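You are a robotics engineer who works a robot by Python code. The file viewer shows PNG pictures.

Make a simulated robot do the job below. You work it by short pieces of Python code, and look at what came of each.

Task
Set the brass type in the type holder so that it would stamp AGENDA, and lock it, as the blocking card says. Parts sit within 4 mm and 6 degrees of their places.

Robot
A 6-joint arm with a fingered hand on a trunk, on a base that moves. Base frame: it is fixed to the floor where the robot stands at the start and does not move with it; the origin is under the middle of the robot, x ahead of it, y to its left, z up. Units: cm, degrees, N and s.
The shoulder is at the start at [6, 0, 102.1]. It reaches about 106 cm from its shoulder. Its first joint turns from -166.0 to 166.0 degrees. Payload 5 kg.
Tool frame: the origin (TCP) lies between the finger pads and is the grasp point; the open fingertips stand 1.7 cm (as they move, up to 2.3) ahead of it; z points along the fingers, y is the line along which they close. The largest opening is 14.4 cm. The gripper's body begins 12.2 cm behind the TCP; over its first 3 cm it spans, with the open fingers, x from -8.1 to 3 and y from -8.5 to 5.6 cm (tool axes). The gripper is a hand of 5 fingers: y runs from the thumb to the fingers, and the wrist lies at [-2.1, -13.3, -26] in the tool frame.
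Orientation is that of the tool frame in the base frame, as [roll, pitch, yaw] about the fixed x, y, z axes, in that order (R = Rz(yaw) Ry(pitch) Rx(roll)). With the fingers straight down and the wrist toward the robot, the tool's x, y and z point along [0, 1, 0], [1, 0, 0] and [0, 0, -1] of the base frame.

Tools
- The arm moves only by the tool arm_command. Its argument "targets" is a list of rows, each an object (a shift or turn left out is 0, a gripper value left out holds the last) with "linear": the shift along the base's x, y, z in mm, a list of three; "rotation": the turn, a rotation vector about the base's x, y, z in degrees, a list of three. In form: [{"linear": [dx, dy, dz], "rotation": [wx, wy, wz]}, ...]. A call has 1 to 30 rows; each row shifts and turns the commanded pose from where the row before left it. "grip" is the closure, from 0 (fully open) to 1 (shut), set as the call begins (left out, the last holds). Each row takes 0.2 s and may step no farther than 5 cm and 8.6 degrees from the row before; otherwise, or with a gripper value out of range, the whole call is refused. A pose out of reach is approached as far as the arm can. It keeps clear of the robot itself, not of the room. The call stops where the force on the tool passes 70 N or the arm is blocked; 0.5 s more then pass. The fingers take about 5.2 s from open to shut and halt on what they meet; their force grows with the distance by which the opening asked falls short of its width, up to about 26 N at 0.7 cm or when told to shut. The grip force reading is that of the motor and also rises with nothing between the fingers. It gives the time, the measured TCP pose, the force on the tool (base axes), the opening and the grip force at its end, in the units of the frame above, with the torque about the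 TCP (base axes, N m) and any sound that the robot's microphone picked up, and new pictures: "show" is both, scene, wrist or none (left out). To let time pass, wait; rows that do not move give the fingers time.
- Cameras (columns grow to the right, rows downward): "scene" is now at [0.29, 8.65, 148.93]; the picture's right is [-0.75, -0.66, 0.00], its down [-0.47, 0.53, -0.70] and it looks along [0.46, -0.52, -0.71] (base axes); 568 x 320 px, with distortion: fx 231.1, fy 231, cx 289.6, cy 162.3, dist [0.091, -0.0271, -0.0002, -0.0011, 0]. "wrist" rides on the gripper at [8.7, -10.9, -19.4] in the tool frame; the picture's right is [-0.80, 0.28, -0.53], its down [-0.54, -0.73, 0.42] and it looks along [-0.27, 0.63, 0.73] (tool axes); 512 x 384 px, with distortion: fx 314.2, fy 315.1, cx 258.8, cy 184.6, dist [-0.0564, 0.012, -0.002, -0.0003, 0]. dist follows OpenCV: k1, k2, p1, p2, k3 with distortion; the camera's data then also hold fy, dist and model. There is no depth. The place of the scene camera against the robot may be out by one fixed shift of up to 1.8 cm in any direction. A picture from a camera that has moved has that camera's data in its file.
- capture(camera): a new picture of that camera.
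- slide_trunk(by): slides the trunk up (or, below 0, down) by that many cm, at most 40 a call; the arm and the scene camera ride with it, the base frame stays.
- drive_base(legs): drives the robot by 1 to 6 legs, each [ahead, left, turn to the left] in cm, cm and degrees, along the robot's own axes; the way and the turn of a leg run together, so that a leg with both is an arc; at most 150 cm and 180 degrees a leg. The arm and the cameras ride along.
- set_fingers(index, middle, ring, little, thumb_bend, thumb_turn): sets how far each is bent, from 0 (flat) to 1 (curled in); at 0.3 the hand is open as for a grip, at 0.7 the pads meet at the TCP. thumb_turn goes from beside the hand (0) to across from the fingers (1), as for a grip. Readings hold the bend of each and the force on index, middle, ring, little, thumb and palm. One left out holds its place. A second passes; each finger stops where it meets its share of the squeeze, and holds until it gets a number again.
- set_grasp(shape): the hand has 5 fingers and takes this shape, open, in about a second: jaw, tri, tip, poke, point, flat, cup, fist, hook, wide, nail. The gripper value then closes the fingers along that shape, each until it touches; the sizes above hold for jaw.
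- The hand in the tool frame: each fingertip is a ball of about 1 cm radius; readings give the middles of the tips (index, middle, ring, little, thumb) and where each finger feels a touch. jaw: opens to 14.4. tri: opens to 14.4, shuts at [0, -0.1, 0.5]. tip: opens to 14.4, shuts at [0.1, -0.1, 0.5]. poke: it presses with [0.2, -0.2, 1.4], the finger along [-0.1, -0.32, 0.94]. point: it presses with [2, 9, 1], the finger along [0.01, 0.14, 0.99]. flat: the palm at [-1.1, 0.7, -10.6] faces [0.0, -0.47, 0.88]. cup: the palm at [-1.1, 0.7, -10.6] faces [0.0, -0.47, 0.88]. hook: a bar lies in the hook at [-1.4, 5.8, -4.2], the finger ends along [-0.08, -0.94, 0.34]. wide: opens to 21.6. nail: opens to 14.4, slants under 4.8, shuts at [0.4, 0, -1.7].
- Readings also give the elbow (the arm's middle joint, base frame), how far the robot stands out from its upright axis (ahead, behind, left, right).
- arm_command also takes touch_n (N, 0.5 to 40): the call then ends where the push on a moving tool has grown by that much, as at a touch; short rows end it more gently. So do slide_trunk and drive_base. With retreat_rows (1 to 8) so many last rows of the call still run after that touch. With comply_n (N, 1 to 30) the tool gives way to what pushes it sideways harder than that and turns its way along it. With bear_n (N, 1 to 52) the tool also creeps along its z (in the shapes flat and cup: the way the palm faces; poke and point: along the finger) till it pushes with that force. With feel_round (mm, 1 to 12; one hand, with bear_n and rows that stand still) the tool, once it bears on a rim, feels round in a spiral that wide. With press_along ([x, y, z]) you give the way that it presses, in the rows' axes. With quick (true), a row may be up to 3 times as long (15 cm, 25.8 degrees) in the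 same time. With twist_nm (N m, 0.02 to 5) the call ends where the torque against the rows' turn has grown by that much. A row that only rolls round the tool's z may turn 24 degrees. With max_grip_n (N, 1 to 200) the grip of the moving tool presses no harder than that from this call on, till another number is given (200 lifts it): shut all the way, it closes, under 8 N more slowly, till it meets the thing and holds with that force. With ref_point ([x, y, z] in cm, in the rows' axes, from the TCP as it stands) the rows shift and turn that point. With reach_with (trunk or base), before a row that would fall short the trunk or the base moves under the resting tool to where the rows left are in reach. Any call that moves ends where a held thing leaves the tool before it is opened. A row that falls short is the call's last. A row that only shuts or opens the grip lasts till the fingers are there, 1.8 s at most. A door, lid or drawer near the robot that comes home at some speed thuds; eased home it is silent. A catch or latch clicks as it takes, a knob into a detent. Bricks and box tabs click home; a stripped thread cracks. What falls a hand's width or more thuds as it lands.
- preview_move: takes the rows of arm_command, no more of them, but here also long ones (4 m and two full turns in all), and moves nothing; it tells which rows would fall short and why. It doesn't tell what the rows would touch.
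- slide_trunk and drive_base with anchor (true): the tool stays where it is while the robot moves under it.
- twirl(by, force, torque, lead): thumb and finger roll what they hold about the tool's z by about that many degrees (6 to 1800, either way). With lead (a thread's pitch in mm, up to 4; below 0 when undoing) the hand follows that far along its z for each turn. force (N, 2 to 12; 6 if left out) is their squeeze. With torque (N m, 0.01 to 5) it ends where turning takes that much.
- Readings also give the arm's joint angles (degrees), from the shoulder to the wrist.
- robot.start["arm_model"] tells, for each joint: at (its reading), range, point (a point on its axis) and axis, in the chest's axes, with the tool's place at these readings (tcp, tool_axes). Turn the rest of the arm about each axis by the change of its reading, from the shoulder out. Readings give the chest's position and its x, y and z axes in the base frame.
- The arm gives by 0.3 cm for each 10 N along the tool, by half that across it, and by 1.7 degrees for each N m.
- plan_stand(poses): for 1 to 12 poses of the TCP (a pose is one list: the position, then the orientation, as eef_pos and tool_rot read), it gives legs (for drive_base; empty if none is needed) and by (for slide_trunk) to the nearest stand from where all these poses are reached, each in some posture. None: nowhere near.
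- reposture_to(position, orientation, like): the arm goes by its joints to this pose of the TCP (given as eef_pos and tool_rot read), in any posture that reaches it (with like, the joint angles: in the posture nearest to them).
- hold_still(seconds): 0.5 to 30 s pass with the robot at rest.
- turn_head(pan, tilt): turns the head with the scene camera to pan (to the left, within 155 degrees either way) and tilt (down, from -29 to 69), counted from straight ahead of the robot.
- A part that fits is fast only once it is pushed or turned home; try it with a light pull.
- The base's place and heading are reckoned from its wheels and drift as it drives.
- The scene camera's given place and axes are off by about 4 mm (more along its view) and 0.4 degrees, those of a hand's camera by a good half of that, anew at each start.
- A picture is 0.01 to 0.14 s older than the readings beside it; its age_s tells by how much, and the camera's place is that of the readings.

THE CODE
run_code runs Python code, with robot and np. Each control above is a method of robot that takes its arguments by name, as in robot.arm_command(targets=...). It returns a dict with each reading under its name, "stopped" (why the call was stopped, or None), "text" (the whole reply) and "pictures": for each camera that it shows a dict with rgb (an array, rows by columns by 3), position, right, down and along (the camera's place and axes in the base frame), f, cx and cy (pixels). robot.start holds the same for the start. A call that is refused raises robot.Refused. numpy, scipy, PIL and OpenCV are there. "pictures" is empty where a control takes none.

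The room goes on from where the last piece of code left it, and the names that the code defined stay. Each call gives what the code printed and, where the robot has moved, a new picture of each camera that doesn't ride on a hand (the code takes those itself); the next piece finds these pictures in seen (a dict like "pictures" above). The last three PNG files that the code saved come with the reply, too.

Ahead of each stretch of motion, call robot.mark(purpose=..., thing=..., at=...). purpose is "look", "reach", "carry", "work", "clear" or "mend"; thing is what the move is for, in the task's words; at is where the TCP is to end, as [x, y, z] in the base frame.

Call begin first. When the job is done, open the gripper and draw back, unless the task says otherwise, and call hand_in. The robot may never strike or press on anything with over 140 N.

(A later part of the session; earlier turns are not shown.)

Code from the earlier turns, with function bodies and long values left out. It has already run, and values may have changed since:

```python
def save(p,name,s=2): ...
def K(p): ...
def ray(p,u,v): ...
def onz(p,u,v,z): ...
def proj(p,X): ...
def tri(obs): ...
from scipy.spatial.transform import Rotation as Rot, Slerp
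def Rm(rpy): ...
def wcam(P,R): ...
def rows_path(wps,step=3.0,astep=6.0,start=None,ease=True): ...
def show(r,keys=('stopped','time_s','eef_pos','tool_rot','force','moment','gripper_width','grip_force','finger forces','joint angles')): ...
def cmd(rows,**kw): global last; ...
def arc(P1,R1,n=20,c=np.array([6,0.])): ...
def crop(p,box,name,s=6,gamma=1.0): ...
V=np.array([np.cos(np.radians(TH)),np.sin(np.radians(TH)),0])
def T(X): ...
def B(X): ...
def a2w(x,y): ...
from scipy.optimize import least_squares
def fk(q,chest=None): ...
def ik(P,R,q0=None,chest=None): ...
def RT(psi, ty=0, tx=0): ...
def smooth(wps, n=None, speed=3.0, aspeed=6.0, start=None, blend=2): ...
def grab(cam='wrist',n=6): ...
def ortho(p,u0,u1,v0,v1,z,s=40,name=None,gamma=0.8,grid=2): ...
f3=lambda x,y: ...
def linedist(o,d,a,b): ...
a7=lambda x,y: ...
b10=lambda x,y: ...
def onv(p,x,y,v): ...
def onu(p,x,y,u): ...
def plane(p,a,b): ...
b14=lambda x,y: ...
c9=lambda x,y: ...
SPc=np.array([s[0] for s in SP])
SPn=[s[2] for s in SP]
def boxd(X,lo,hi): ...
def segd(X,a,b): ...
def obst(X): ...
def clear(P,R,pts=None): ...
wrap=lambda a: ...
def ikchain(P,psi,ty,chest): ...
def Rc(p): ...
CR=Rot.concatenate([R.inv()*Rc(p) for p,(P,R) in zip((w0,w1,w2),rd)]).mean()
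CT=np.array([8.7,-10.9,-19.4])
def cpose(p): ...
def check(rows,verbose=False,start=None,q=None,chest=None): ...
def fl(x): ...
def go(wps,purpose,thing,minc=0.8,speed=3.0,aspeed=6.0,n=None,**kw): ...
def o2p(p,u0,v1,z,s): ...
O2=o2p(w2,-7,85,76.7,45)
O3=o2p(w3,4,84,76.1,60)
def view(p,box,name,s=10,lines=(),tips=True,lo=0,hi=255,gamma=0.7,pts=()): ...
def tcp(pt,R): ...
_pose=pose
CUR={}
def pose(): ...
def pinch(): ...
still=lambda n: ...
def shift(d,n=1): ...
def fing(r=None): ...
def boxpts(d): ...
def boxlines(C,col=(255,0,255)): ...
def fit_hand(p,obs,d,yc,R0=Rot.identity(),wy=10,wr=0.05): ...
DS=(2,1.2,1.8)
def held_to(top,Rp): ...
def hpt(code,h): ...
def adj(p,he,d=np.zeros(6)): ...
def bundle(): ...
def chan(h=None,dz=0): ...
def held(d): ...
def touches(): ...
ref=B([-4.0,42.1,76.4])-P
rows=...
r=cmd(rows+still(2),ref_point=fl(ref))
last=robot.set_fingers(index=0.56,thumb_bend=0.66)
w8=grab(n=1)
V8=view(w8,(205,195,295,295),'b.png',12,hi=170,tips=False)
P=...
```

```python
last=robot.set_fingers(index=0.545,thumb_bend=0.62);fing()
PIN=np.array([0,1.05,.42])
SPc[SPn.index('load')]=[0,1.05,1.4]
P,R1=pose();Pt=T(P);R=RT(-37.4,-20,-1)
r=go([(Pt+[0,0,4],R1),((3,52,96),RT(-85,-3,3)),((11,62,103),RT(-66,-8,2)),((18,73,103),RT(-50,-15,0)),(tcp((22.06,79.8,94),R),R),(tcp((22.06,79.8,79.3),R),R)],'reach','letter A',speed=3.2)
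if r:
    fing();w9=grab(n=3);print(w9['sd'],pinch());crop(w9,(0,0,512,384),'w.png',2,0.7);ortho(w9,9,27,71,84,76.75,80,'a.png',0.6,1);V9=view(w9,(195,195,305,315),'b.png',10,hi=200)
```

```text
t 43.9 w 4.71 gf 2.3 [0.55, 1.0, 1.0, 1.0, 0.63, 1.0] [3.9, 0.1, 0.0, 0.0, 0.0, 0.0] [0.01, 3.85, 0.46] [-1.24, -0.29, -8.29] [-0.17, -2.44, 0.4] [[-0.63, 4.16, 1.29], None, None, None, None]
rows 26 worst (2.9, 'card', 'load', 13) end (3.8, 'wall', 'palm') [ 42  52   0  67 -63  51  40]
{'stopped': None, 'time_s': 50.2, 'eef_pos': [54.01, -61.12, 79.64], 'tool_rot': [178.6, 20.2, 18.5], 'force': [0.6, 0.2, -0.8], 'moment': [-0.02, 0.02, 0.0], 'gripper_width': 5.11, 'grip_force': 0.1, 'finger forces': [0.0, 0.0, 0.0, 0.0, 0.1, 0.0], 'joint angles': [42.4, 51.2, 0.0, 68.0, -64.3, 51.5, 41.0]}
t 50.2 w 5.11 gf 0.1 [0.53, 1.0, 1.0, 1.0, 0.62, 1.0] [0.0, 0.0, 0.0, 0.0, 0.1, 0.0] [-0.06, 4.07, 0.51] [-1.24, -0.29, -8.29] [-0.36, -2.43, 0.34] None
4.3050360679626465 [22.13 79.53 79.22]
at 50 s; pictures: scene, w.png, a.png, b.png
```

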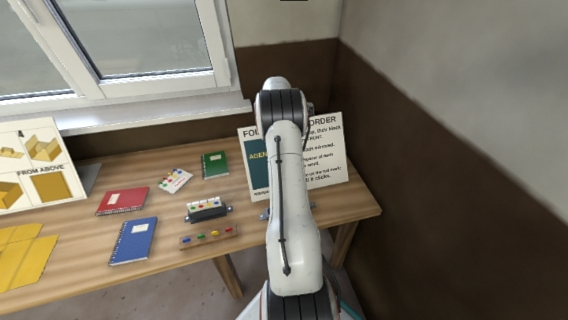

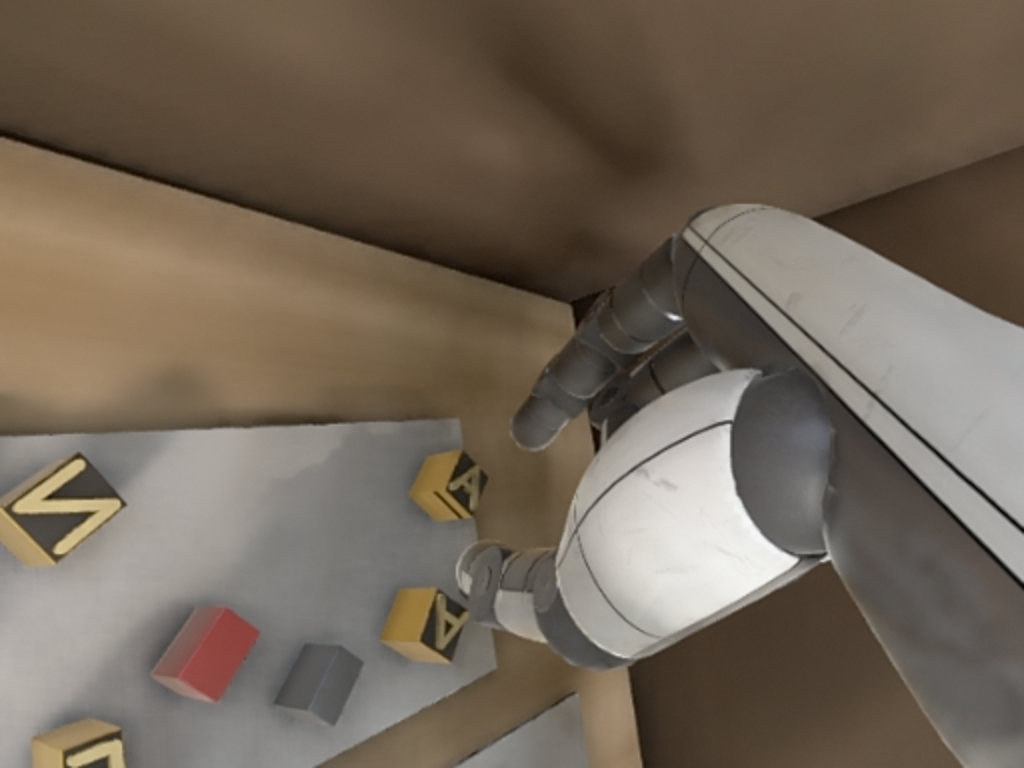

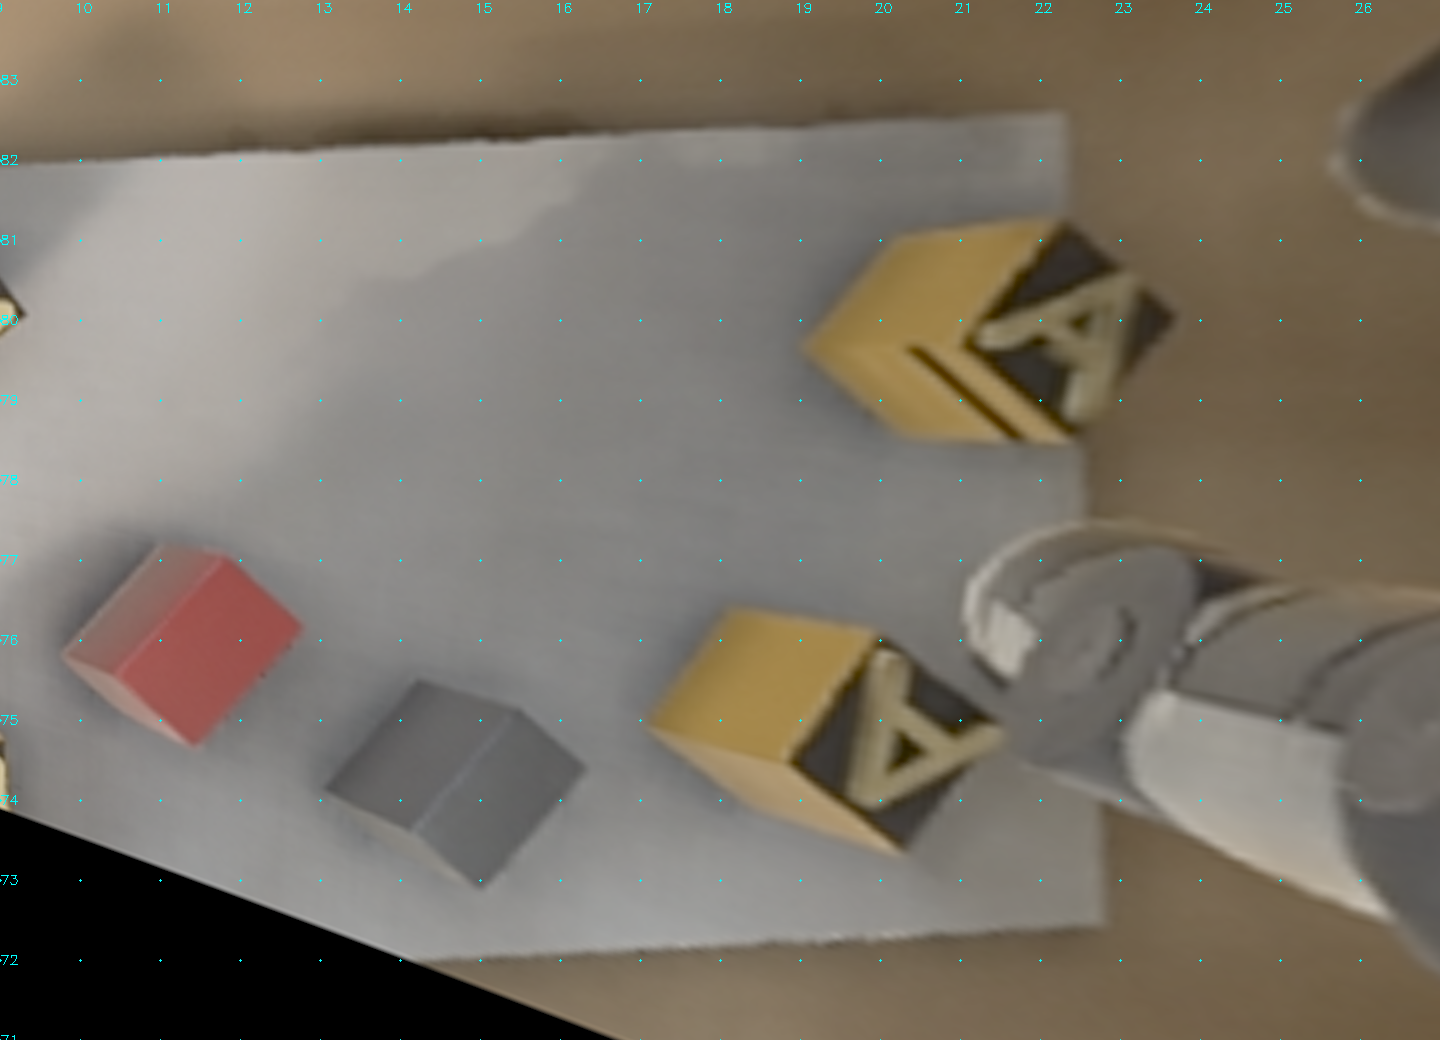

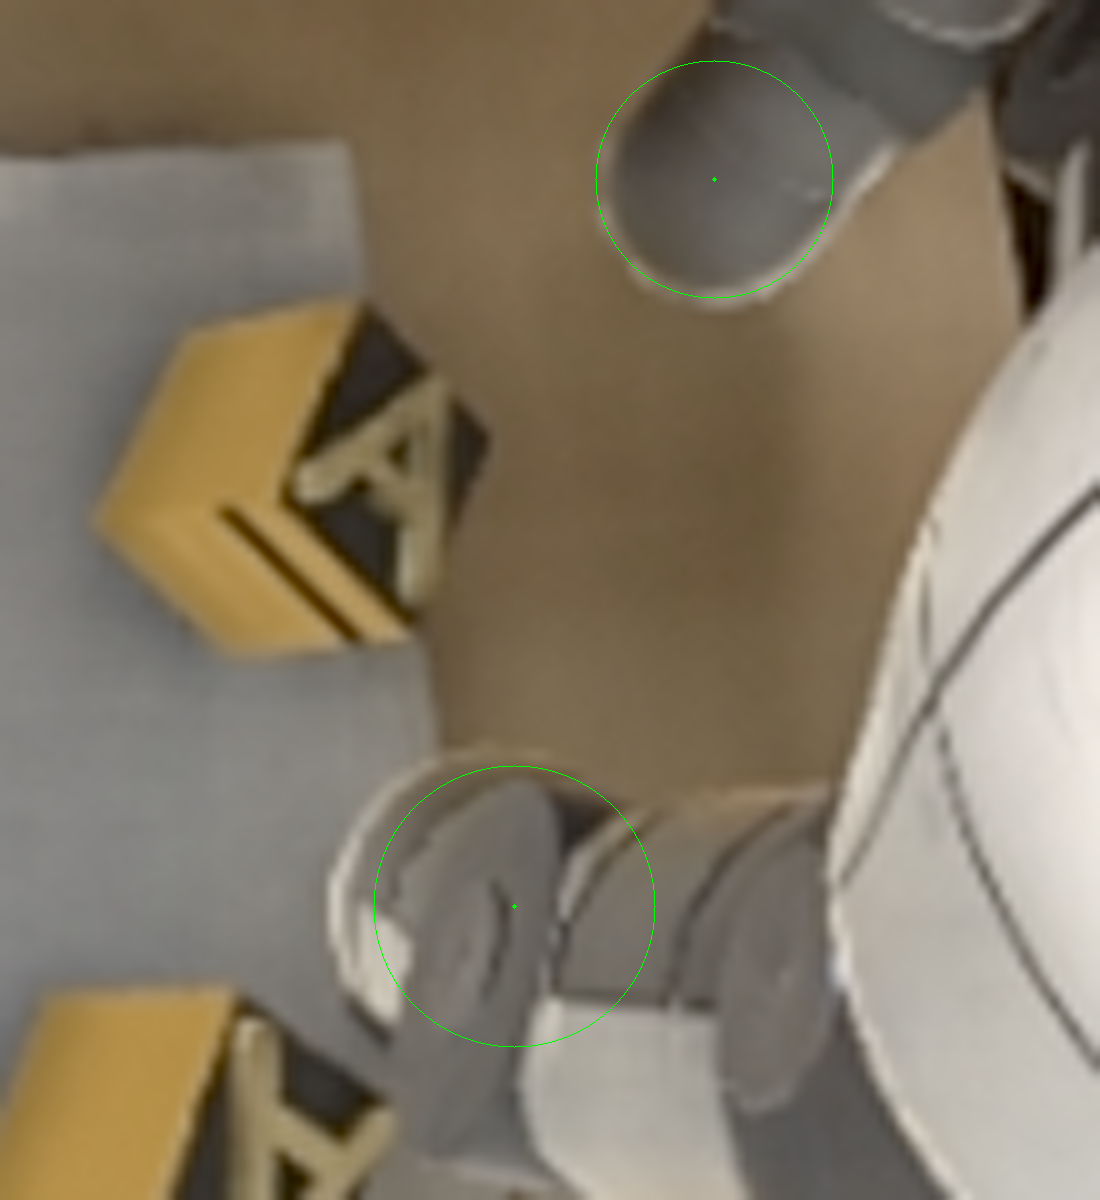

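```python
def pose():
    t=last['time_s']
    if t not in CUR:
        p=robot.capture(camera='wrist')['pictures']['wrist'];a=cpose(p);b=_pose()
        CUR[t]=((a[0]+b[0])/2,Rot.concatenate([a[1],b[1]]).mean())
    return CUR[t][0].copy(),CUR[t][1]
CUR.clear()
_grab=grab
def setcam(p,P,R):
    p['position']=P+R.apply(CT);p['right'],p['down'],p['along']=(R*CR).as_matrix().T
def grab(cam='wrist',n=3):
    p=_grab(cam,n)
    if cam=='wrist':setcam(p,*pose())
    return p
print(T(cpose(w9)[0]).round(2),T(_pose()[0]).round(2),T(fk(last['joint angles'])[0]).round(2))
O9=o2p(w9,9,84,76.75,80)
obs={'A1':({0:O9(1066,218),1:O9(1180,316),2:O9(1078,440),3:O9(962,345),7:O9(800,346),4:O9(897,237),6:O9(903,437)},-37),
'A2':({0:O9(882,631),1:O9(1003,722),2:O9(905,854),3:O9(788,762),7:O9(645,727),4:O9(734,607)},-40),
'S2':({0:O9(516,708),1:O9(588,768),2:O9(483,892),3:O9(412,833),7:O9(324,790),4:O9(418,679)},-42),
'W':({0:O9(226,553),1:O9(305,626),2:O9(195,750),3:O9(116,675),7:O9(60,655),4:O9(161,543)},-42)}
setcam(w9,*pose())
def fit_tab(obs,psi,zb=74.63,d0=(1.8,2,2.1),fix=None):
    def C(x): return B([x[0],x[1],zb+x[5]])+RT(x[2]).apply(boxpts(x[3:6]))
    def f(x):
        c=C(x);return np.concatenate([proj(o[0],c[i%8])[0]-o[1:] for i,o in obs.items()]+[(x[3:6]-d0)*(np.array(fix) if fix is not None else .5)])
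    o=list(obs.values())[0];X=T(onz(*o,zb+2));s=least_squares(f,np.r_[X[:2],psi,d0]);print('u,v,psi,w,l,h',s.x.round(2),'rms',np.sqrt(np.mean(s.fun**2)).round(2));return s.x
FT={}
for k,(o,psi) in obs.items(): print(k,end=' ');FT[k]=fit_tab(o,psi)
robot.mark(purpose='reach',thing='letter A',at=fl(pose()[0]-[0,0,2.7]))
last=robot.set_fingers(index=0.565,thumb_bend=0.675);fing()
w10=grab(n=1);_=view(w10,(195,195,305,315),'b.png',10,hi=200)
```

```text
[21.37 78.78 79.59] [21.29 78.74 79.64] [21.51 78.74 79.49]
A1 u,v,psi,w,l,h [ 22.32  79.87 -40.44   1.89   2.04   2.17] rms 0.19
A2 u,v,psi,w,l,h [ 20.13  74.7  -36.76   1.87   2.06   2.15] rms 0.2
S2 u,v,psi,w,l,h [ 15.37  73.92 -40.05   1.18   2.05   1.92] rms 0.11
W u,v,psi,w,l,h [ 11.78  75.77 -42.04   1.37   2.11   1.77] rms 0.28
t 51.5 w 3.64 gf 0.1 [0.56, 1.0, 1.0, 1.0, 0.67, 1.0] [0.1, 0.1, 0.0, 0.0, 0.0, 0.0] [0.48, 3.47, 0.49] [-1.24, -0.29, -8.29] [-0.12, -1.61, 0.38] None
at 51 s; pictures: scene, b.png
```

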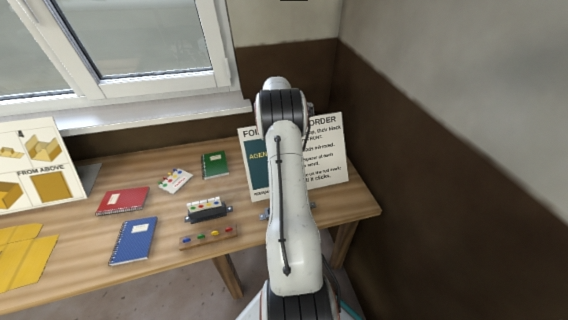

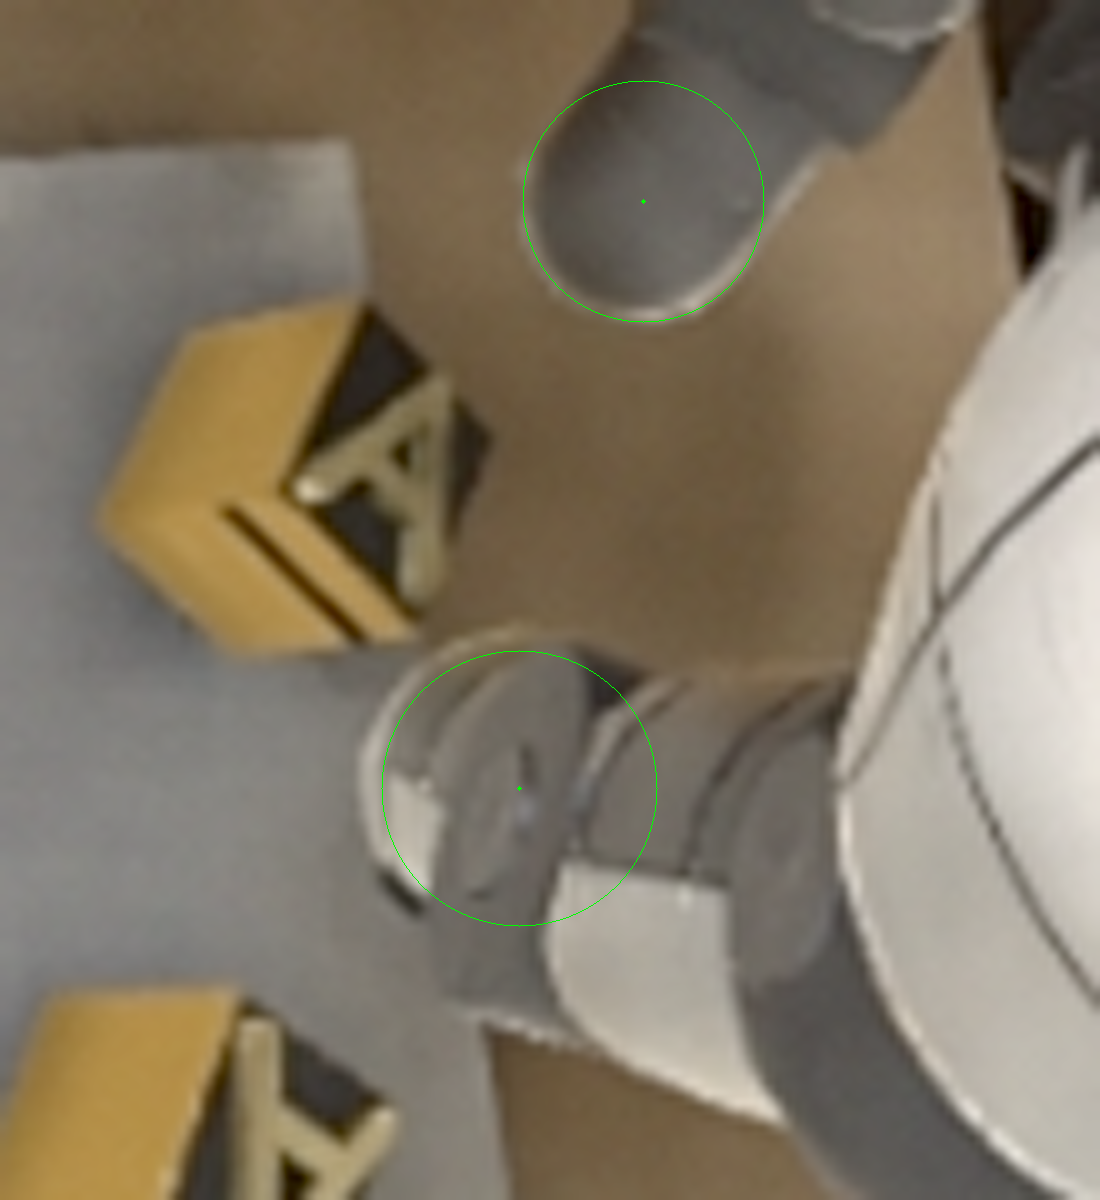

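```python
def RG(line):
    l=np.array(line,float);l/=np.linalg.norm(l);ax=np.cross([0,1,0],l);return Rot.from_rotvec(ax/np.linalg.norm(ax)*np.arccos(l[1]))
LINE=(0.75,3.8,0.12);PIN=np.array([0.3,1.0,.45])
def RP(psi,ty=0,tx=0): return RT(psi,ty,tx)*RG(LINE).inv()
for ty in(-10,-14,-18):
    R=RP(-39.5,ty);P=B(tcp((22.28,79.85,76.5),R));q,e=ik(P,R);print(ty,clear(P,R,fk(q)[2]),q.round())
    for dz in(-15,-18,-21):
        Rq=RP(0,ty);Pq=B(tcp((-.4,41.7,77.6-dz),Rq))
        print('   ',dz,robot.preview_move(targets=rows_path([(Pq+[0,0,5]+10*V,RP(-34,ty)),(Pq,Rq)],8,20))['text'].split('\n')[0][:100],ik(Pq,Rq,[27,-27,0,151,-49,28,28])[0].round())
R=RP(-39.5,-17)
r=go([(tcp((22.28,79.85,78.6),R),R),(tcp((22.28,79.85,76.52),R),R)],'reach','letter A',speed=0.8,aspeed=4,touch_n=5);fing();print(pinch())
w10=grab(n=2);C=B([22.32,79.87,76.8])+RT(-40.4).apply(boxpts((1.85,2,2.17)));V10=view(w10,(205,190,305,305),'b.png',10,hi=200,lines=boxlines(C))
```

```text
-10 (2.2, 'card', 'wrist') [ 44.  52.   0.  70. -64.  48.  60.]
    -15 would fall short: row 8 (row 8: joint 3 at its end (1 is at the shoulder); short by 2.3 cm and 7.0 d [ 27. -35.   0. 152. -48.  36.  33.]
    -18 would fall short: row 8 (row 8: joint 3 at its end (1 is at the shoulder); short by 0.9 cm and 3.0 d [ 27. -37.   0. 149. -44.  41.  25.]
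    -21 would fall short: row 8 (row 8: the arm would meet the robot's body; short by 1.7 cm and 5.0 degrees [ 27. -39.   0. 145. -42.  46.  19.]
-14 (1.9, 'sill', 'cam') [ 42.  54.   0.  67. -68.  53.  57.]
    -15 would fall short: row 8 (row 8: joint 3 at its end (1 is at the shoulder); short by 2.1 cm and 6.0 d [ 23. -34.   0. 152. -57.  40.  40.]
    -18 would fall short: row 8 (row 8: joint 3 at its end (1 is at the shoulder); short by 0.9 cm and 3.0 d [ 23. -36.   0. 149. -54.  45.  32.]
    -21 would fall short: row 8 (row 8: the arm would meet the robot's body; short by 1.5 cm and 5.0 degrees [ 23. -38.   0. 145. -51.  49.  26.]
-18 (0.8, 'sill', 'cam') [ 41.  56.   0.  64. -71.  58.  55.]
    -15 would fall short: row 8 (row 8: joint 3 at its end (1 is at the shoulder); short by 2.0 cm and 6.0 d [ 18. -33.   0. 152. -66.  45.  46.]
    -18 would fall short: row 8 (row 8: joint 3 at its end (1 is at the shoulder); short by 0.8 cm and 2.0 d [ 18. -35.   0. 149. -62.  49.  38.]
    -21 would fall short: row 8 (row 8: the arm would meet the robot's body; short by 1.2 cm and 4.0 degrees [ 18. -37.   0. 146. -59.  53.  31.]
rows 8 worst (1.1, 'sill', 'cam', 5) end (1.1, 'sill', 'cam') [ 41  55   0  65 -70  57  56]
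{'stopped': None, 'time_s': 53.7, 'eef_pos': [54.11, -61.54, 77.12], 'tool_rot': [174.8, 16.7, 5.6], 'force': [0.3, 0.0, -0.9], 'moment': [-0.01, 0.01, -0.02], 'gripper_width': 3.74, 'grip_force': 0.1, 'finger forces': [0.0, 0.0, 0.0, 0.0, 0.0, 0.1], 'joint angles': [41.4, 55.3, 0.0, 65.3, -69.9, 56.8, 55.3]}
t 53.7 w 3.74 gf 0.1 [0.56, 1.0, 1.0, 1.0, 0.67, 1.0] [0.0, 0.0, 0.0, 0.0, 0.0, 0.1] [0.82, 3.49, 0.56] [-1.24, -0.29, -8.29] [-0.12, -1.61, 0.38] None
[22.28 79.85 76.68]
at 54 s; pictures: scene, b.png
```

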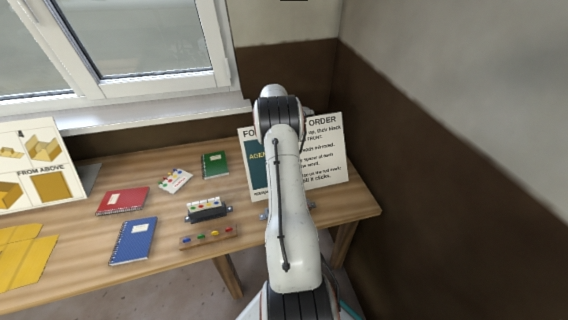

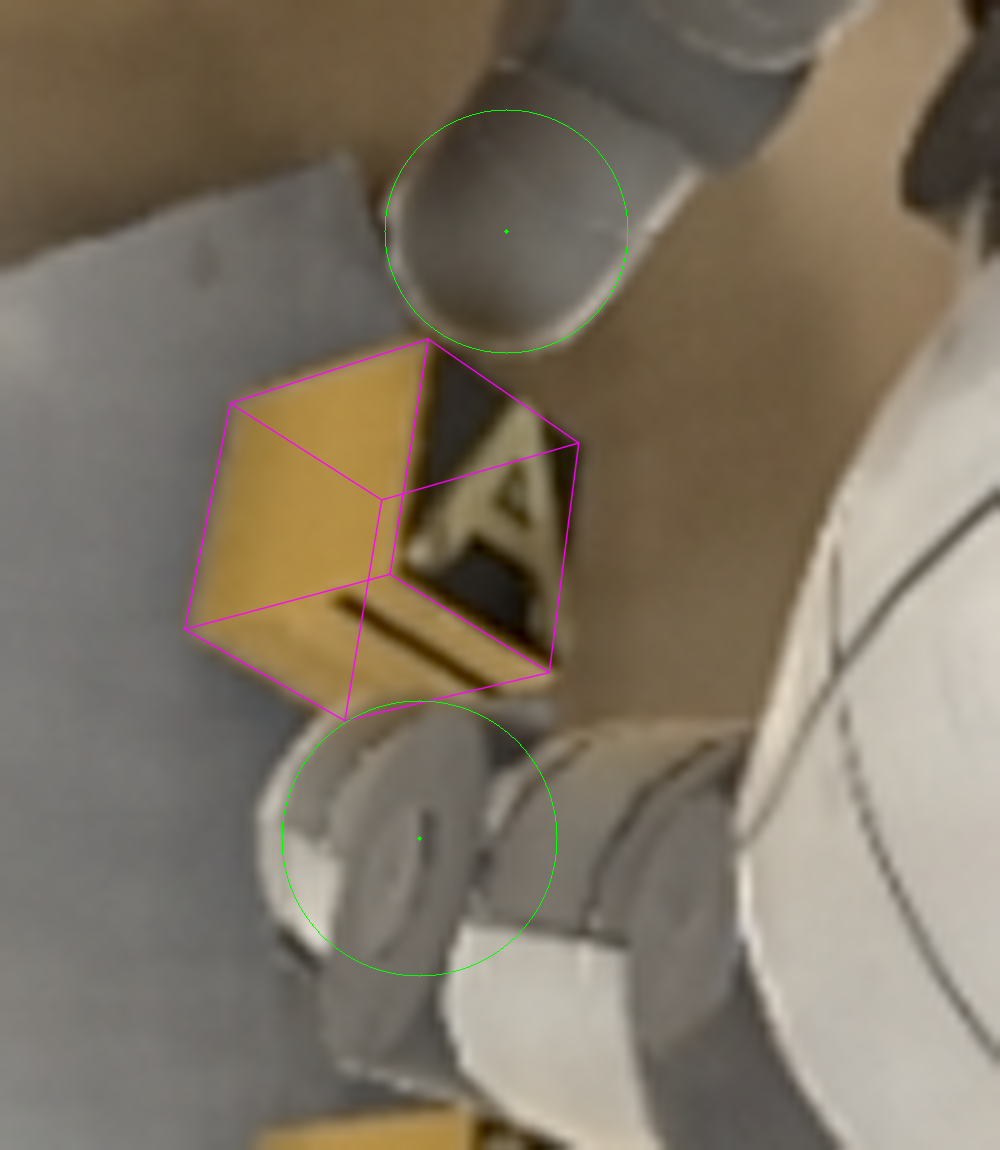

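```python
r=cmd(shift([0.03,0,-.17]))
last=robot.set_fingers(index=0.66,thumb_bend=0.78);fing();touches();print(pinch(),last['force'])
w10=grab(n=1);V10=view(w10,(205,190,305,305),'b.png',10,hi=200,lines=boxlines(C))
```

```text
{'stopped': None, 'time_s': 54.4, 'eef_pos': [54.03, -61.65, 76.8], 'tool_rot': [174.8, 16.7, 5.6], 'force': [0.1, 0.4, 0.5], 'moment': [0.04, 0.02, -0.02], 'gripper_width': 3.74, 'grip_force': 0.1, 'finger forces': [0.1, 0.1, 0.1, 0.0, 0.1, 0.1], 'joint angles': [41.4, 55.5, 0.0, 65.2, -69.9, 56.6, 55.5]}
t 55.7 w 2.29 gf 5.6 [0.54, 1.0, 1.0, 1.0, 0.77, 1.0] [4.9, 0.1, 0.0, 0.0, 6.1, 0.1] [1.06, 3.76, 0.73] [-1.24, -0.29, -8.29] [0.12, 0.19, -0.17] [[0.93, 3.09, 0.46], None, None, None, [0.31, 1.04, 0.09]]
touch at [[23.54, 81.76, 76.34], None, None, None, [22.27, 80.03, 76.69]]
[22.33 79.94 76.35] [-0.4, 1.4, 0.9]
at 56 s; pictures: scene, b.png
```

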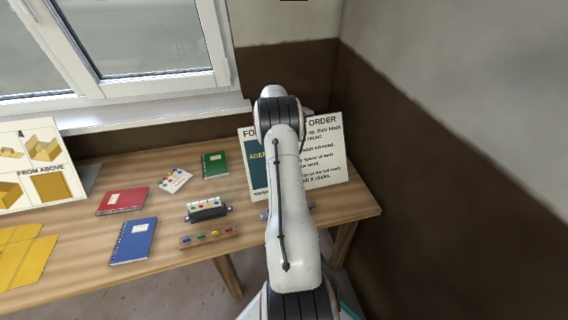

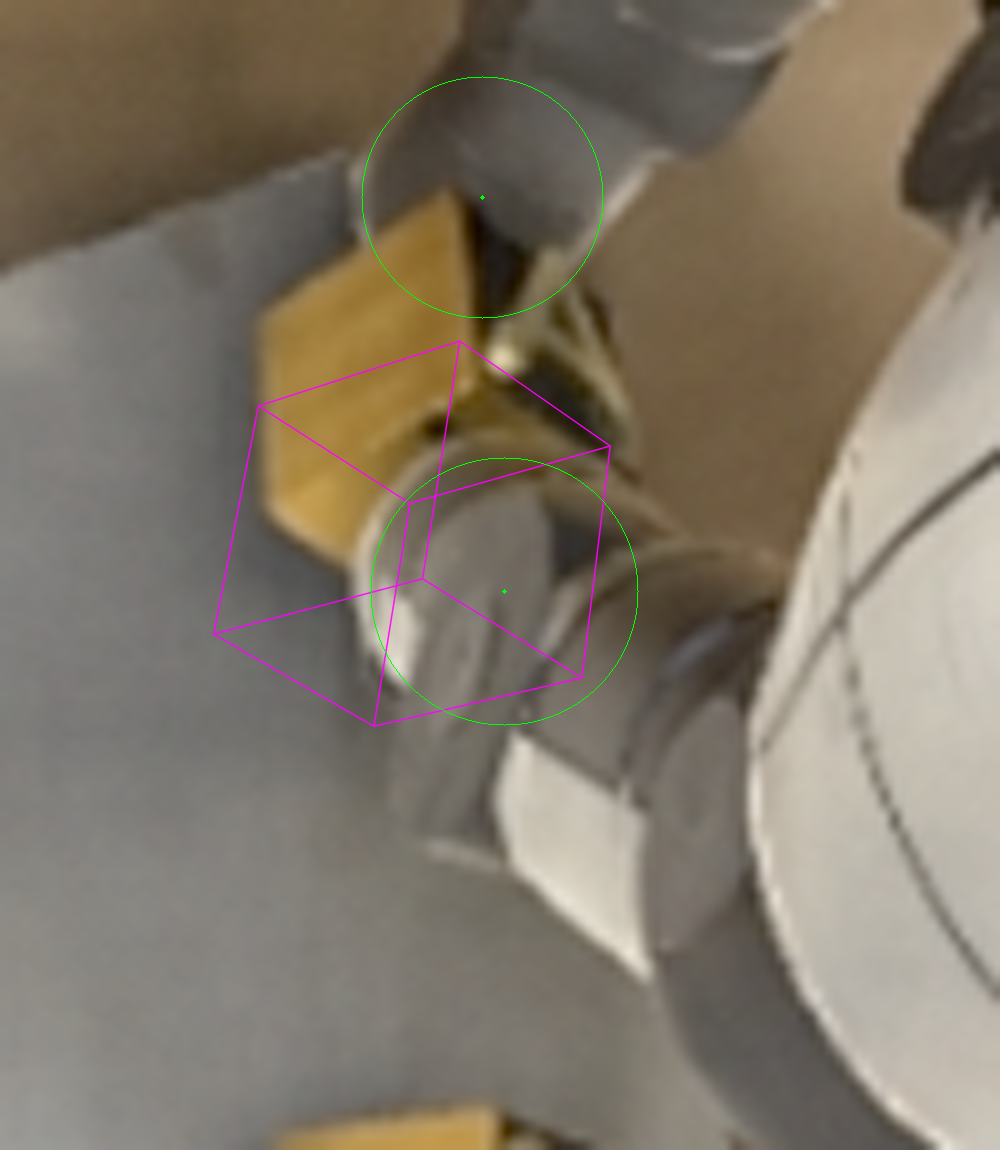

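```python
P,R=pose()
def toolray(o):
    P,R=cpose(o[0]);a,d=ray(*o);return R.inv().apply(a-P),R.inv().apply(d)
a,d=toolray(V10(350,178))
for dx in(.4,.5,.65,.8):print(dx,(a+d*(1.06+dx-a[0])/d[0]-[1.06,3.76,.73]).round(2))
robot.mark(purpose='mend',thing='letter A',at=fl(P))
last=robot.set_fingers(thumb_bend=0.67);fing();touches()
w10=grab(n=1);V10=view(w10,(205,190,305,305),'b.png',10,hi=200,lines=boxlines(C))
```

```text
0.4 [0.4  1.01 2.23]
0.5 [0.5  0.79 1.92]
0.65 [0.65 0.47 1.46]
0.8 [0.8  0.14 0.99]
t 56.8 w 4.21 gf 0.0 [0.53, 1.0, 1.0, 1.0, 0.67, 1.0] [0.0, 0.1, 0.1, 0.0, 0.0, 0.1] [1.06, 3.76, 0.73] [-1.24, -0.29, -8.29] [-0.18, -1.75, 0.43] None
touch at []
at 57 s; pictures: scene, b.png
```

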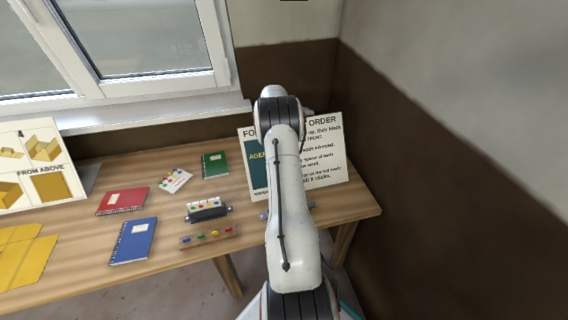

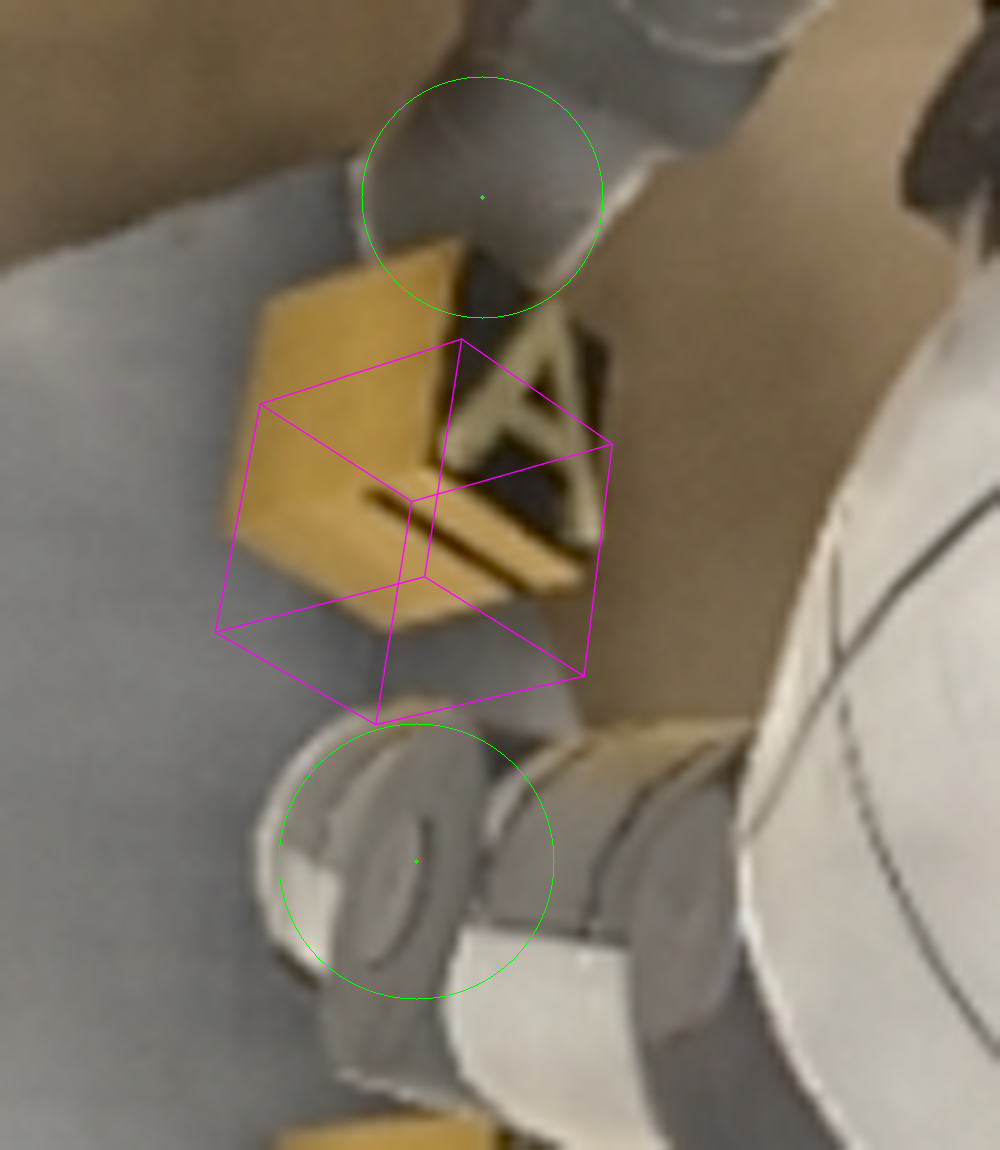

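```python
DA=(1.85,2.02,2.17)
x=fit_tab({0:V10(466,234),1:V10(613,345),2:V10(590,578),3:V10(428,466),7:V10(220,528),4:V10(265,301),6:V10(383,634)},-40,d0=DA,fix=[5,5,5])
LINE=(0.98,3.8,0.16);PIN=np.array([0.42,0.45,.48])
R=RP(x[2],-14)
r=go([(tcp((x[0],x[1],76.42),R),R)],'mend','letter A',speed=0.7,aspeed=3,minc=0.5);print(pinch());fing()
w10=grab(n=1);V10=view(w10,(205,190,305,305),'a.png',10,hi=200)
last=robot.set_fingers(index=0.72);fing();touches();print(pinch(),last['force'])
w10=grab(n=1);V10=view(w10,(205,190,305,305),'b.png',10,hi=200)
```

```text
u,v,psi,w,l,h [ 22.77  80.58 -40.89   1.91   2.07   2.18] rms 0.22
rows 4 worst (1.0, 'sill', 'cam', 0) end (1.3, 'sill', 'cam') [ 42  57   0  62 -69  58  58]
{'stopped': None, 'time_s': 58.0, 'eef_pos': [54.32, -62.85, 77.02], 'tool_rot': [174.3, 13.3, 1.0], 'force': [0.0, -0.7, 0.1], 'moment': [-0.02, 0.01, 0.01], 'gripper_width': 4.18, 'grip_force': 0.0, 'finger forces': [0.0, 0.0, 0.0, 0.0, 0.0, 0.0], 'joint angles': [42.2, 57.0, 0.0, 61.9, -68.6, 58.2, 57.7]}
[22.76 80.48 76.52]
t 58.0 w 4.18 gf 0.0 [0.53, 1.0, 1.0, 1.0, 0.67, 1.0] [0.0, 0.0, 0.0, 0.0, 0.0, 0.0] [1.06, 3.76, 0.73] [-1.24, -0.29, -8.29] [-0.18, -1.75, 0.43] None
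t 59.3 w 2.79 gf 0.1 [0.61, 1.0, 1.0, 1.0, 0.67, 1.0] [0.0, 0.0, 0.0, 0.0, 0.0, 0.0] [1.02, 2.42, 0.64] [-1.24, -0.29, -8.29] [-0.18, -1.75, 0.43] None
touch at []
[22.76 80.5  76.5 ] [0.5, -0.8, 0.3]
at 59 s; pictures: scene, a.png, b.png
```

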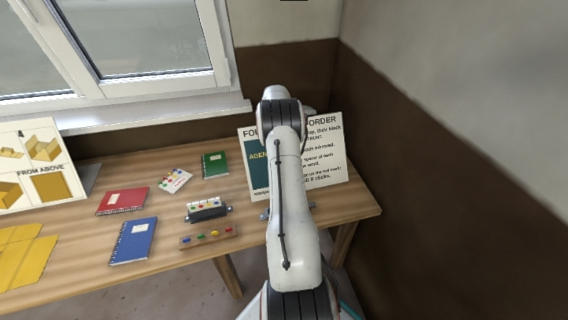

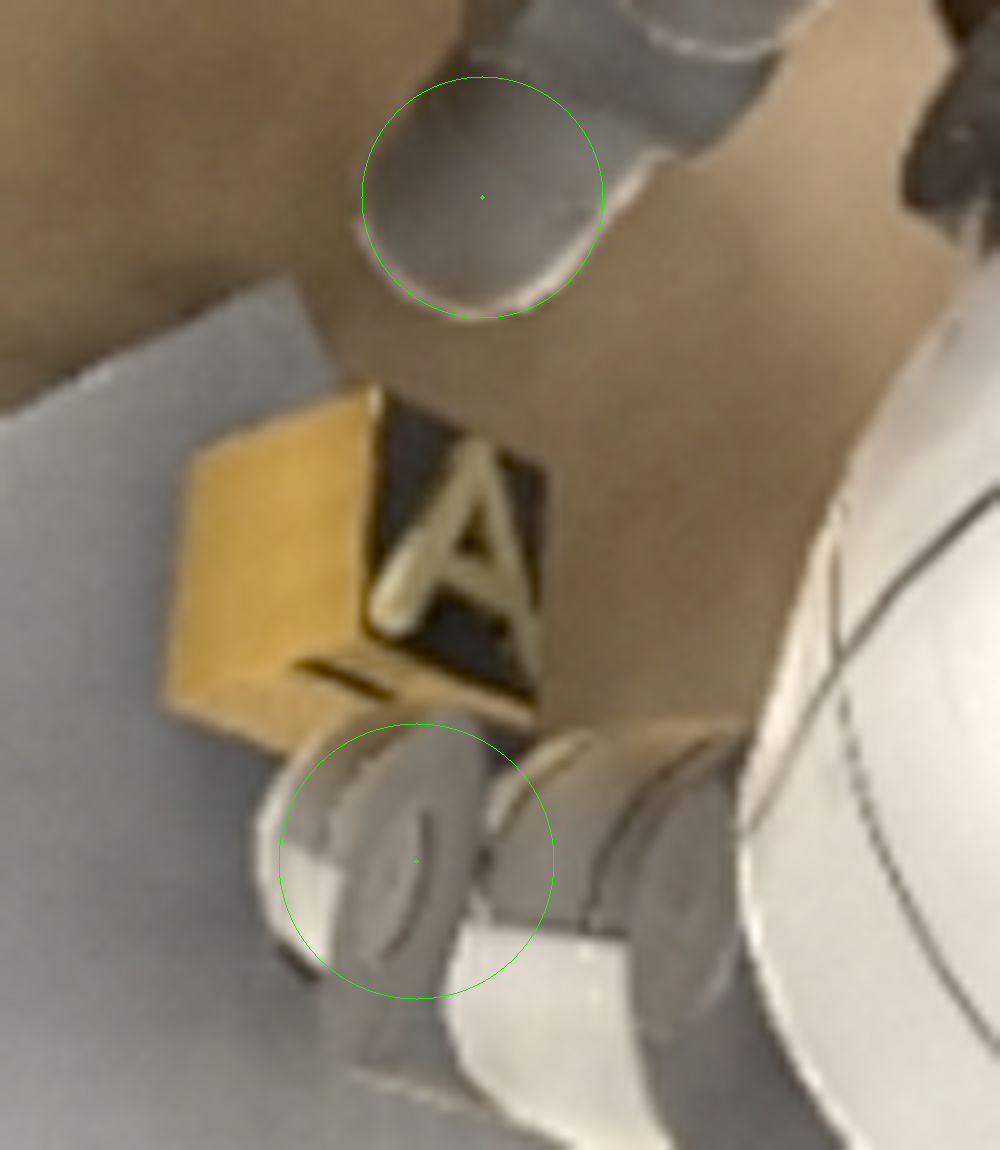

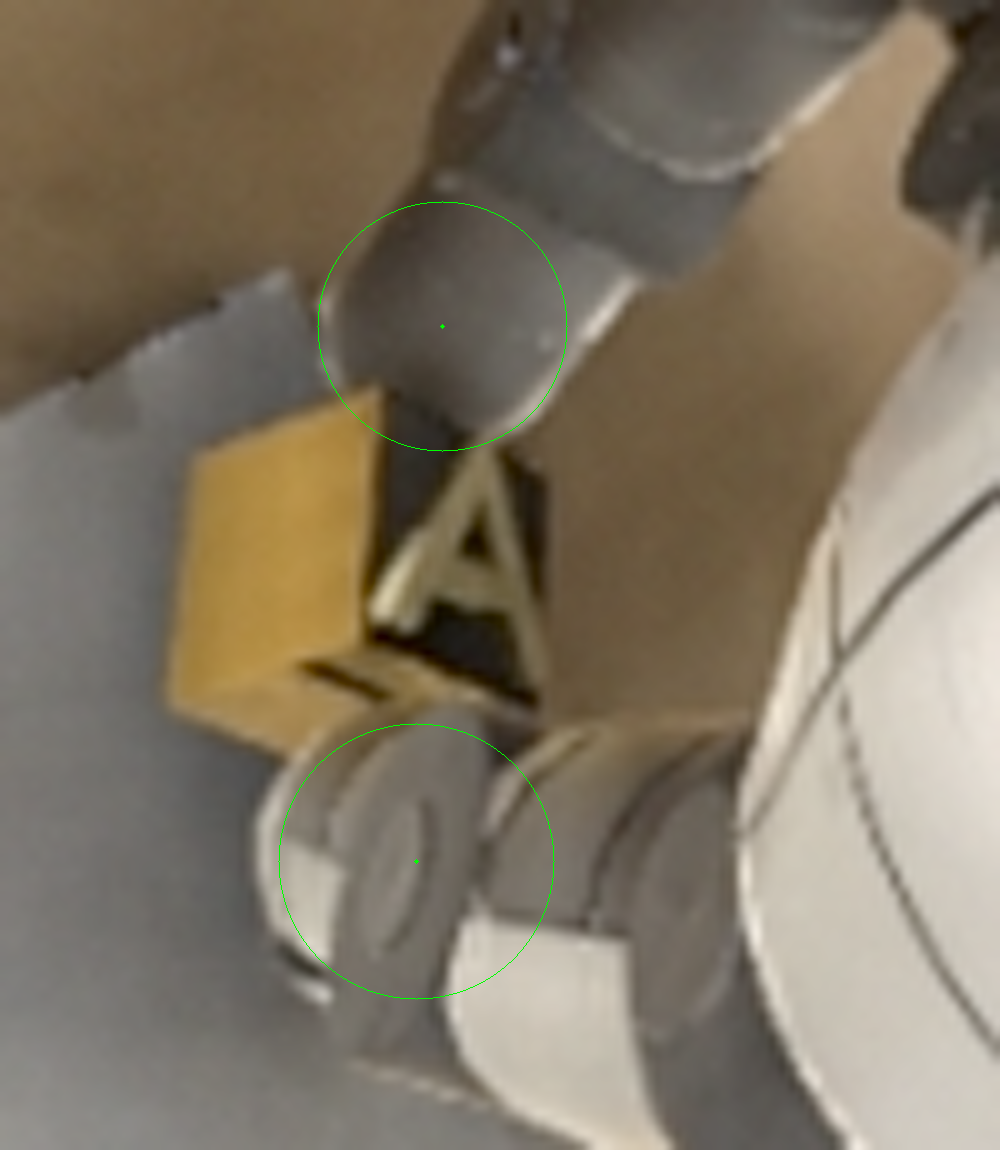

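```python
last=robot.hold_still(seconds=0.8);fing();touches()
w10=grab(n=1);V10=view(w10,(205,190,305,305),'b.png',10,hi=200)
```

```text
t 60.1 w 2.4 gf 2.0 [0.64, 1.0, 1.0, 1.0, 0.67, 1.0] [2.2, 0.0, 0.0, 0.0, 1.9, 0.0] [0.83, 1.84, 0.67] [-1.24, -0.29, -8.29] [-0.27, -1.79, 0.49] [[0.68, 1.11, 0.61], None, None, None, [0.1, -0.95, 0.52]]
touch at [[23.19, 81.08, 76.4], None, None, None, [21.83, 79.43, 76.42]]
at 60 s; pictures: scene, b.png
```

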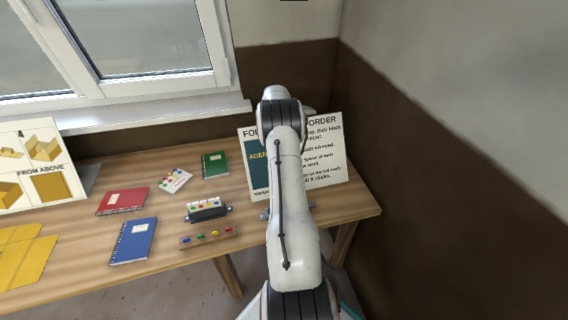

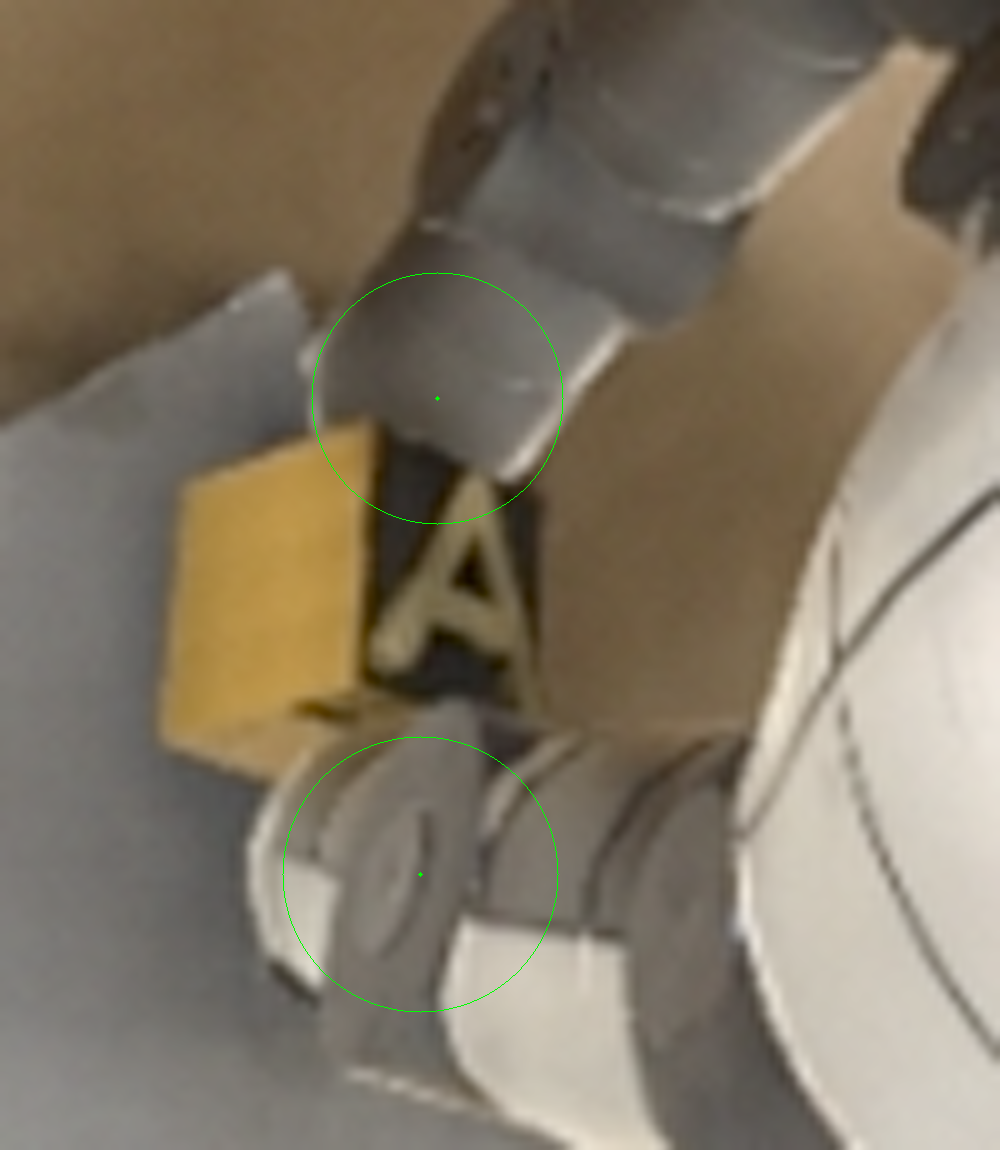

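```python
robot.mark(purpose='carry',thing='letter A',at=fl(pose()[0]+[0,0,12]))
last=robot.arm_command(targets=still(2),max_grip_n=18);fing();print(last['shape'])
PIN=np.array([0.38,0.08,.56]);SPc[SPn.index('load')]=[0.5,0.1,1.5]
if min(last['finger forces'][0],last['finger forces'][4])>1.5:
    P,R=pose();Pt=T(P)
    r=go([(Pt+[0,0,3],R),(Pt+[-.5,-.5,12],R)],'carry','letter A',speed=1.8);fing()
w11=grab(n=2);V11=view(w11,(210,205,290,295),'b.png',13,hi=220)
```

```text
t 60.7 w 2.36 gf 3.8 [0.64, 1.0, 1.0, 1.0, 0.66, 1.0] [3.7, 0.0, 0.0, 0.0, 4.0, 0.0] [0.93, 2.05, 0.72] [-1.24, -0.29, -8.29] [0.1, -1.64, 0.38] [[0.77, 1.16, 0.59], None, None, None, [0.23, -0.82, 0.5]]
fingers
rows 9 worst (1.4, 'sill', 'cam', 0) end (4.8, 'wall', 'palm') [ 42  48   0  60 -65  67  45]
{'stopped': None, 'time_s': 63.0, 'eef_pos': [54.37, -62.15, 89.11], 'tool_rot': [174.3, 13.3, 1.0], 'force': [0.4, -1.0, -1.2], 'moment': [0.01, 0.03, -0.03], 'gripper_width': 2.36, 'grip_force': 4.1, 'finger forces': [3.9, 0.1, 0.0, 0.0, 3.8, 0.1], 'joint angles': [41.9, 48.0, 0.0, 60.5, -65.3, 66.6, 45.3]}
t 63.0 w 2.36 gf 4.1 [0.63, 1.0, 1.0, 1.0, 0.66, 1.0] [3.9, 0.1, 0.0, 0.0, 3.8, 0.1] [0.86, 2.08, 0.73] [-1.24, -0.29, -8.29] [0.1, -1.64, 0.38] [[0.83, 1.3, 0.57], None, None, None, [0.29, -0.77, 0.49]]
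at 63 s; pictures: scene, b.png
```

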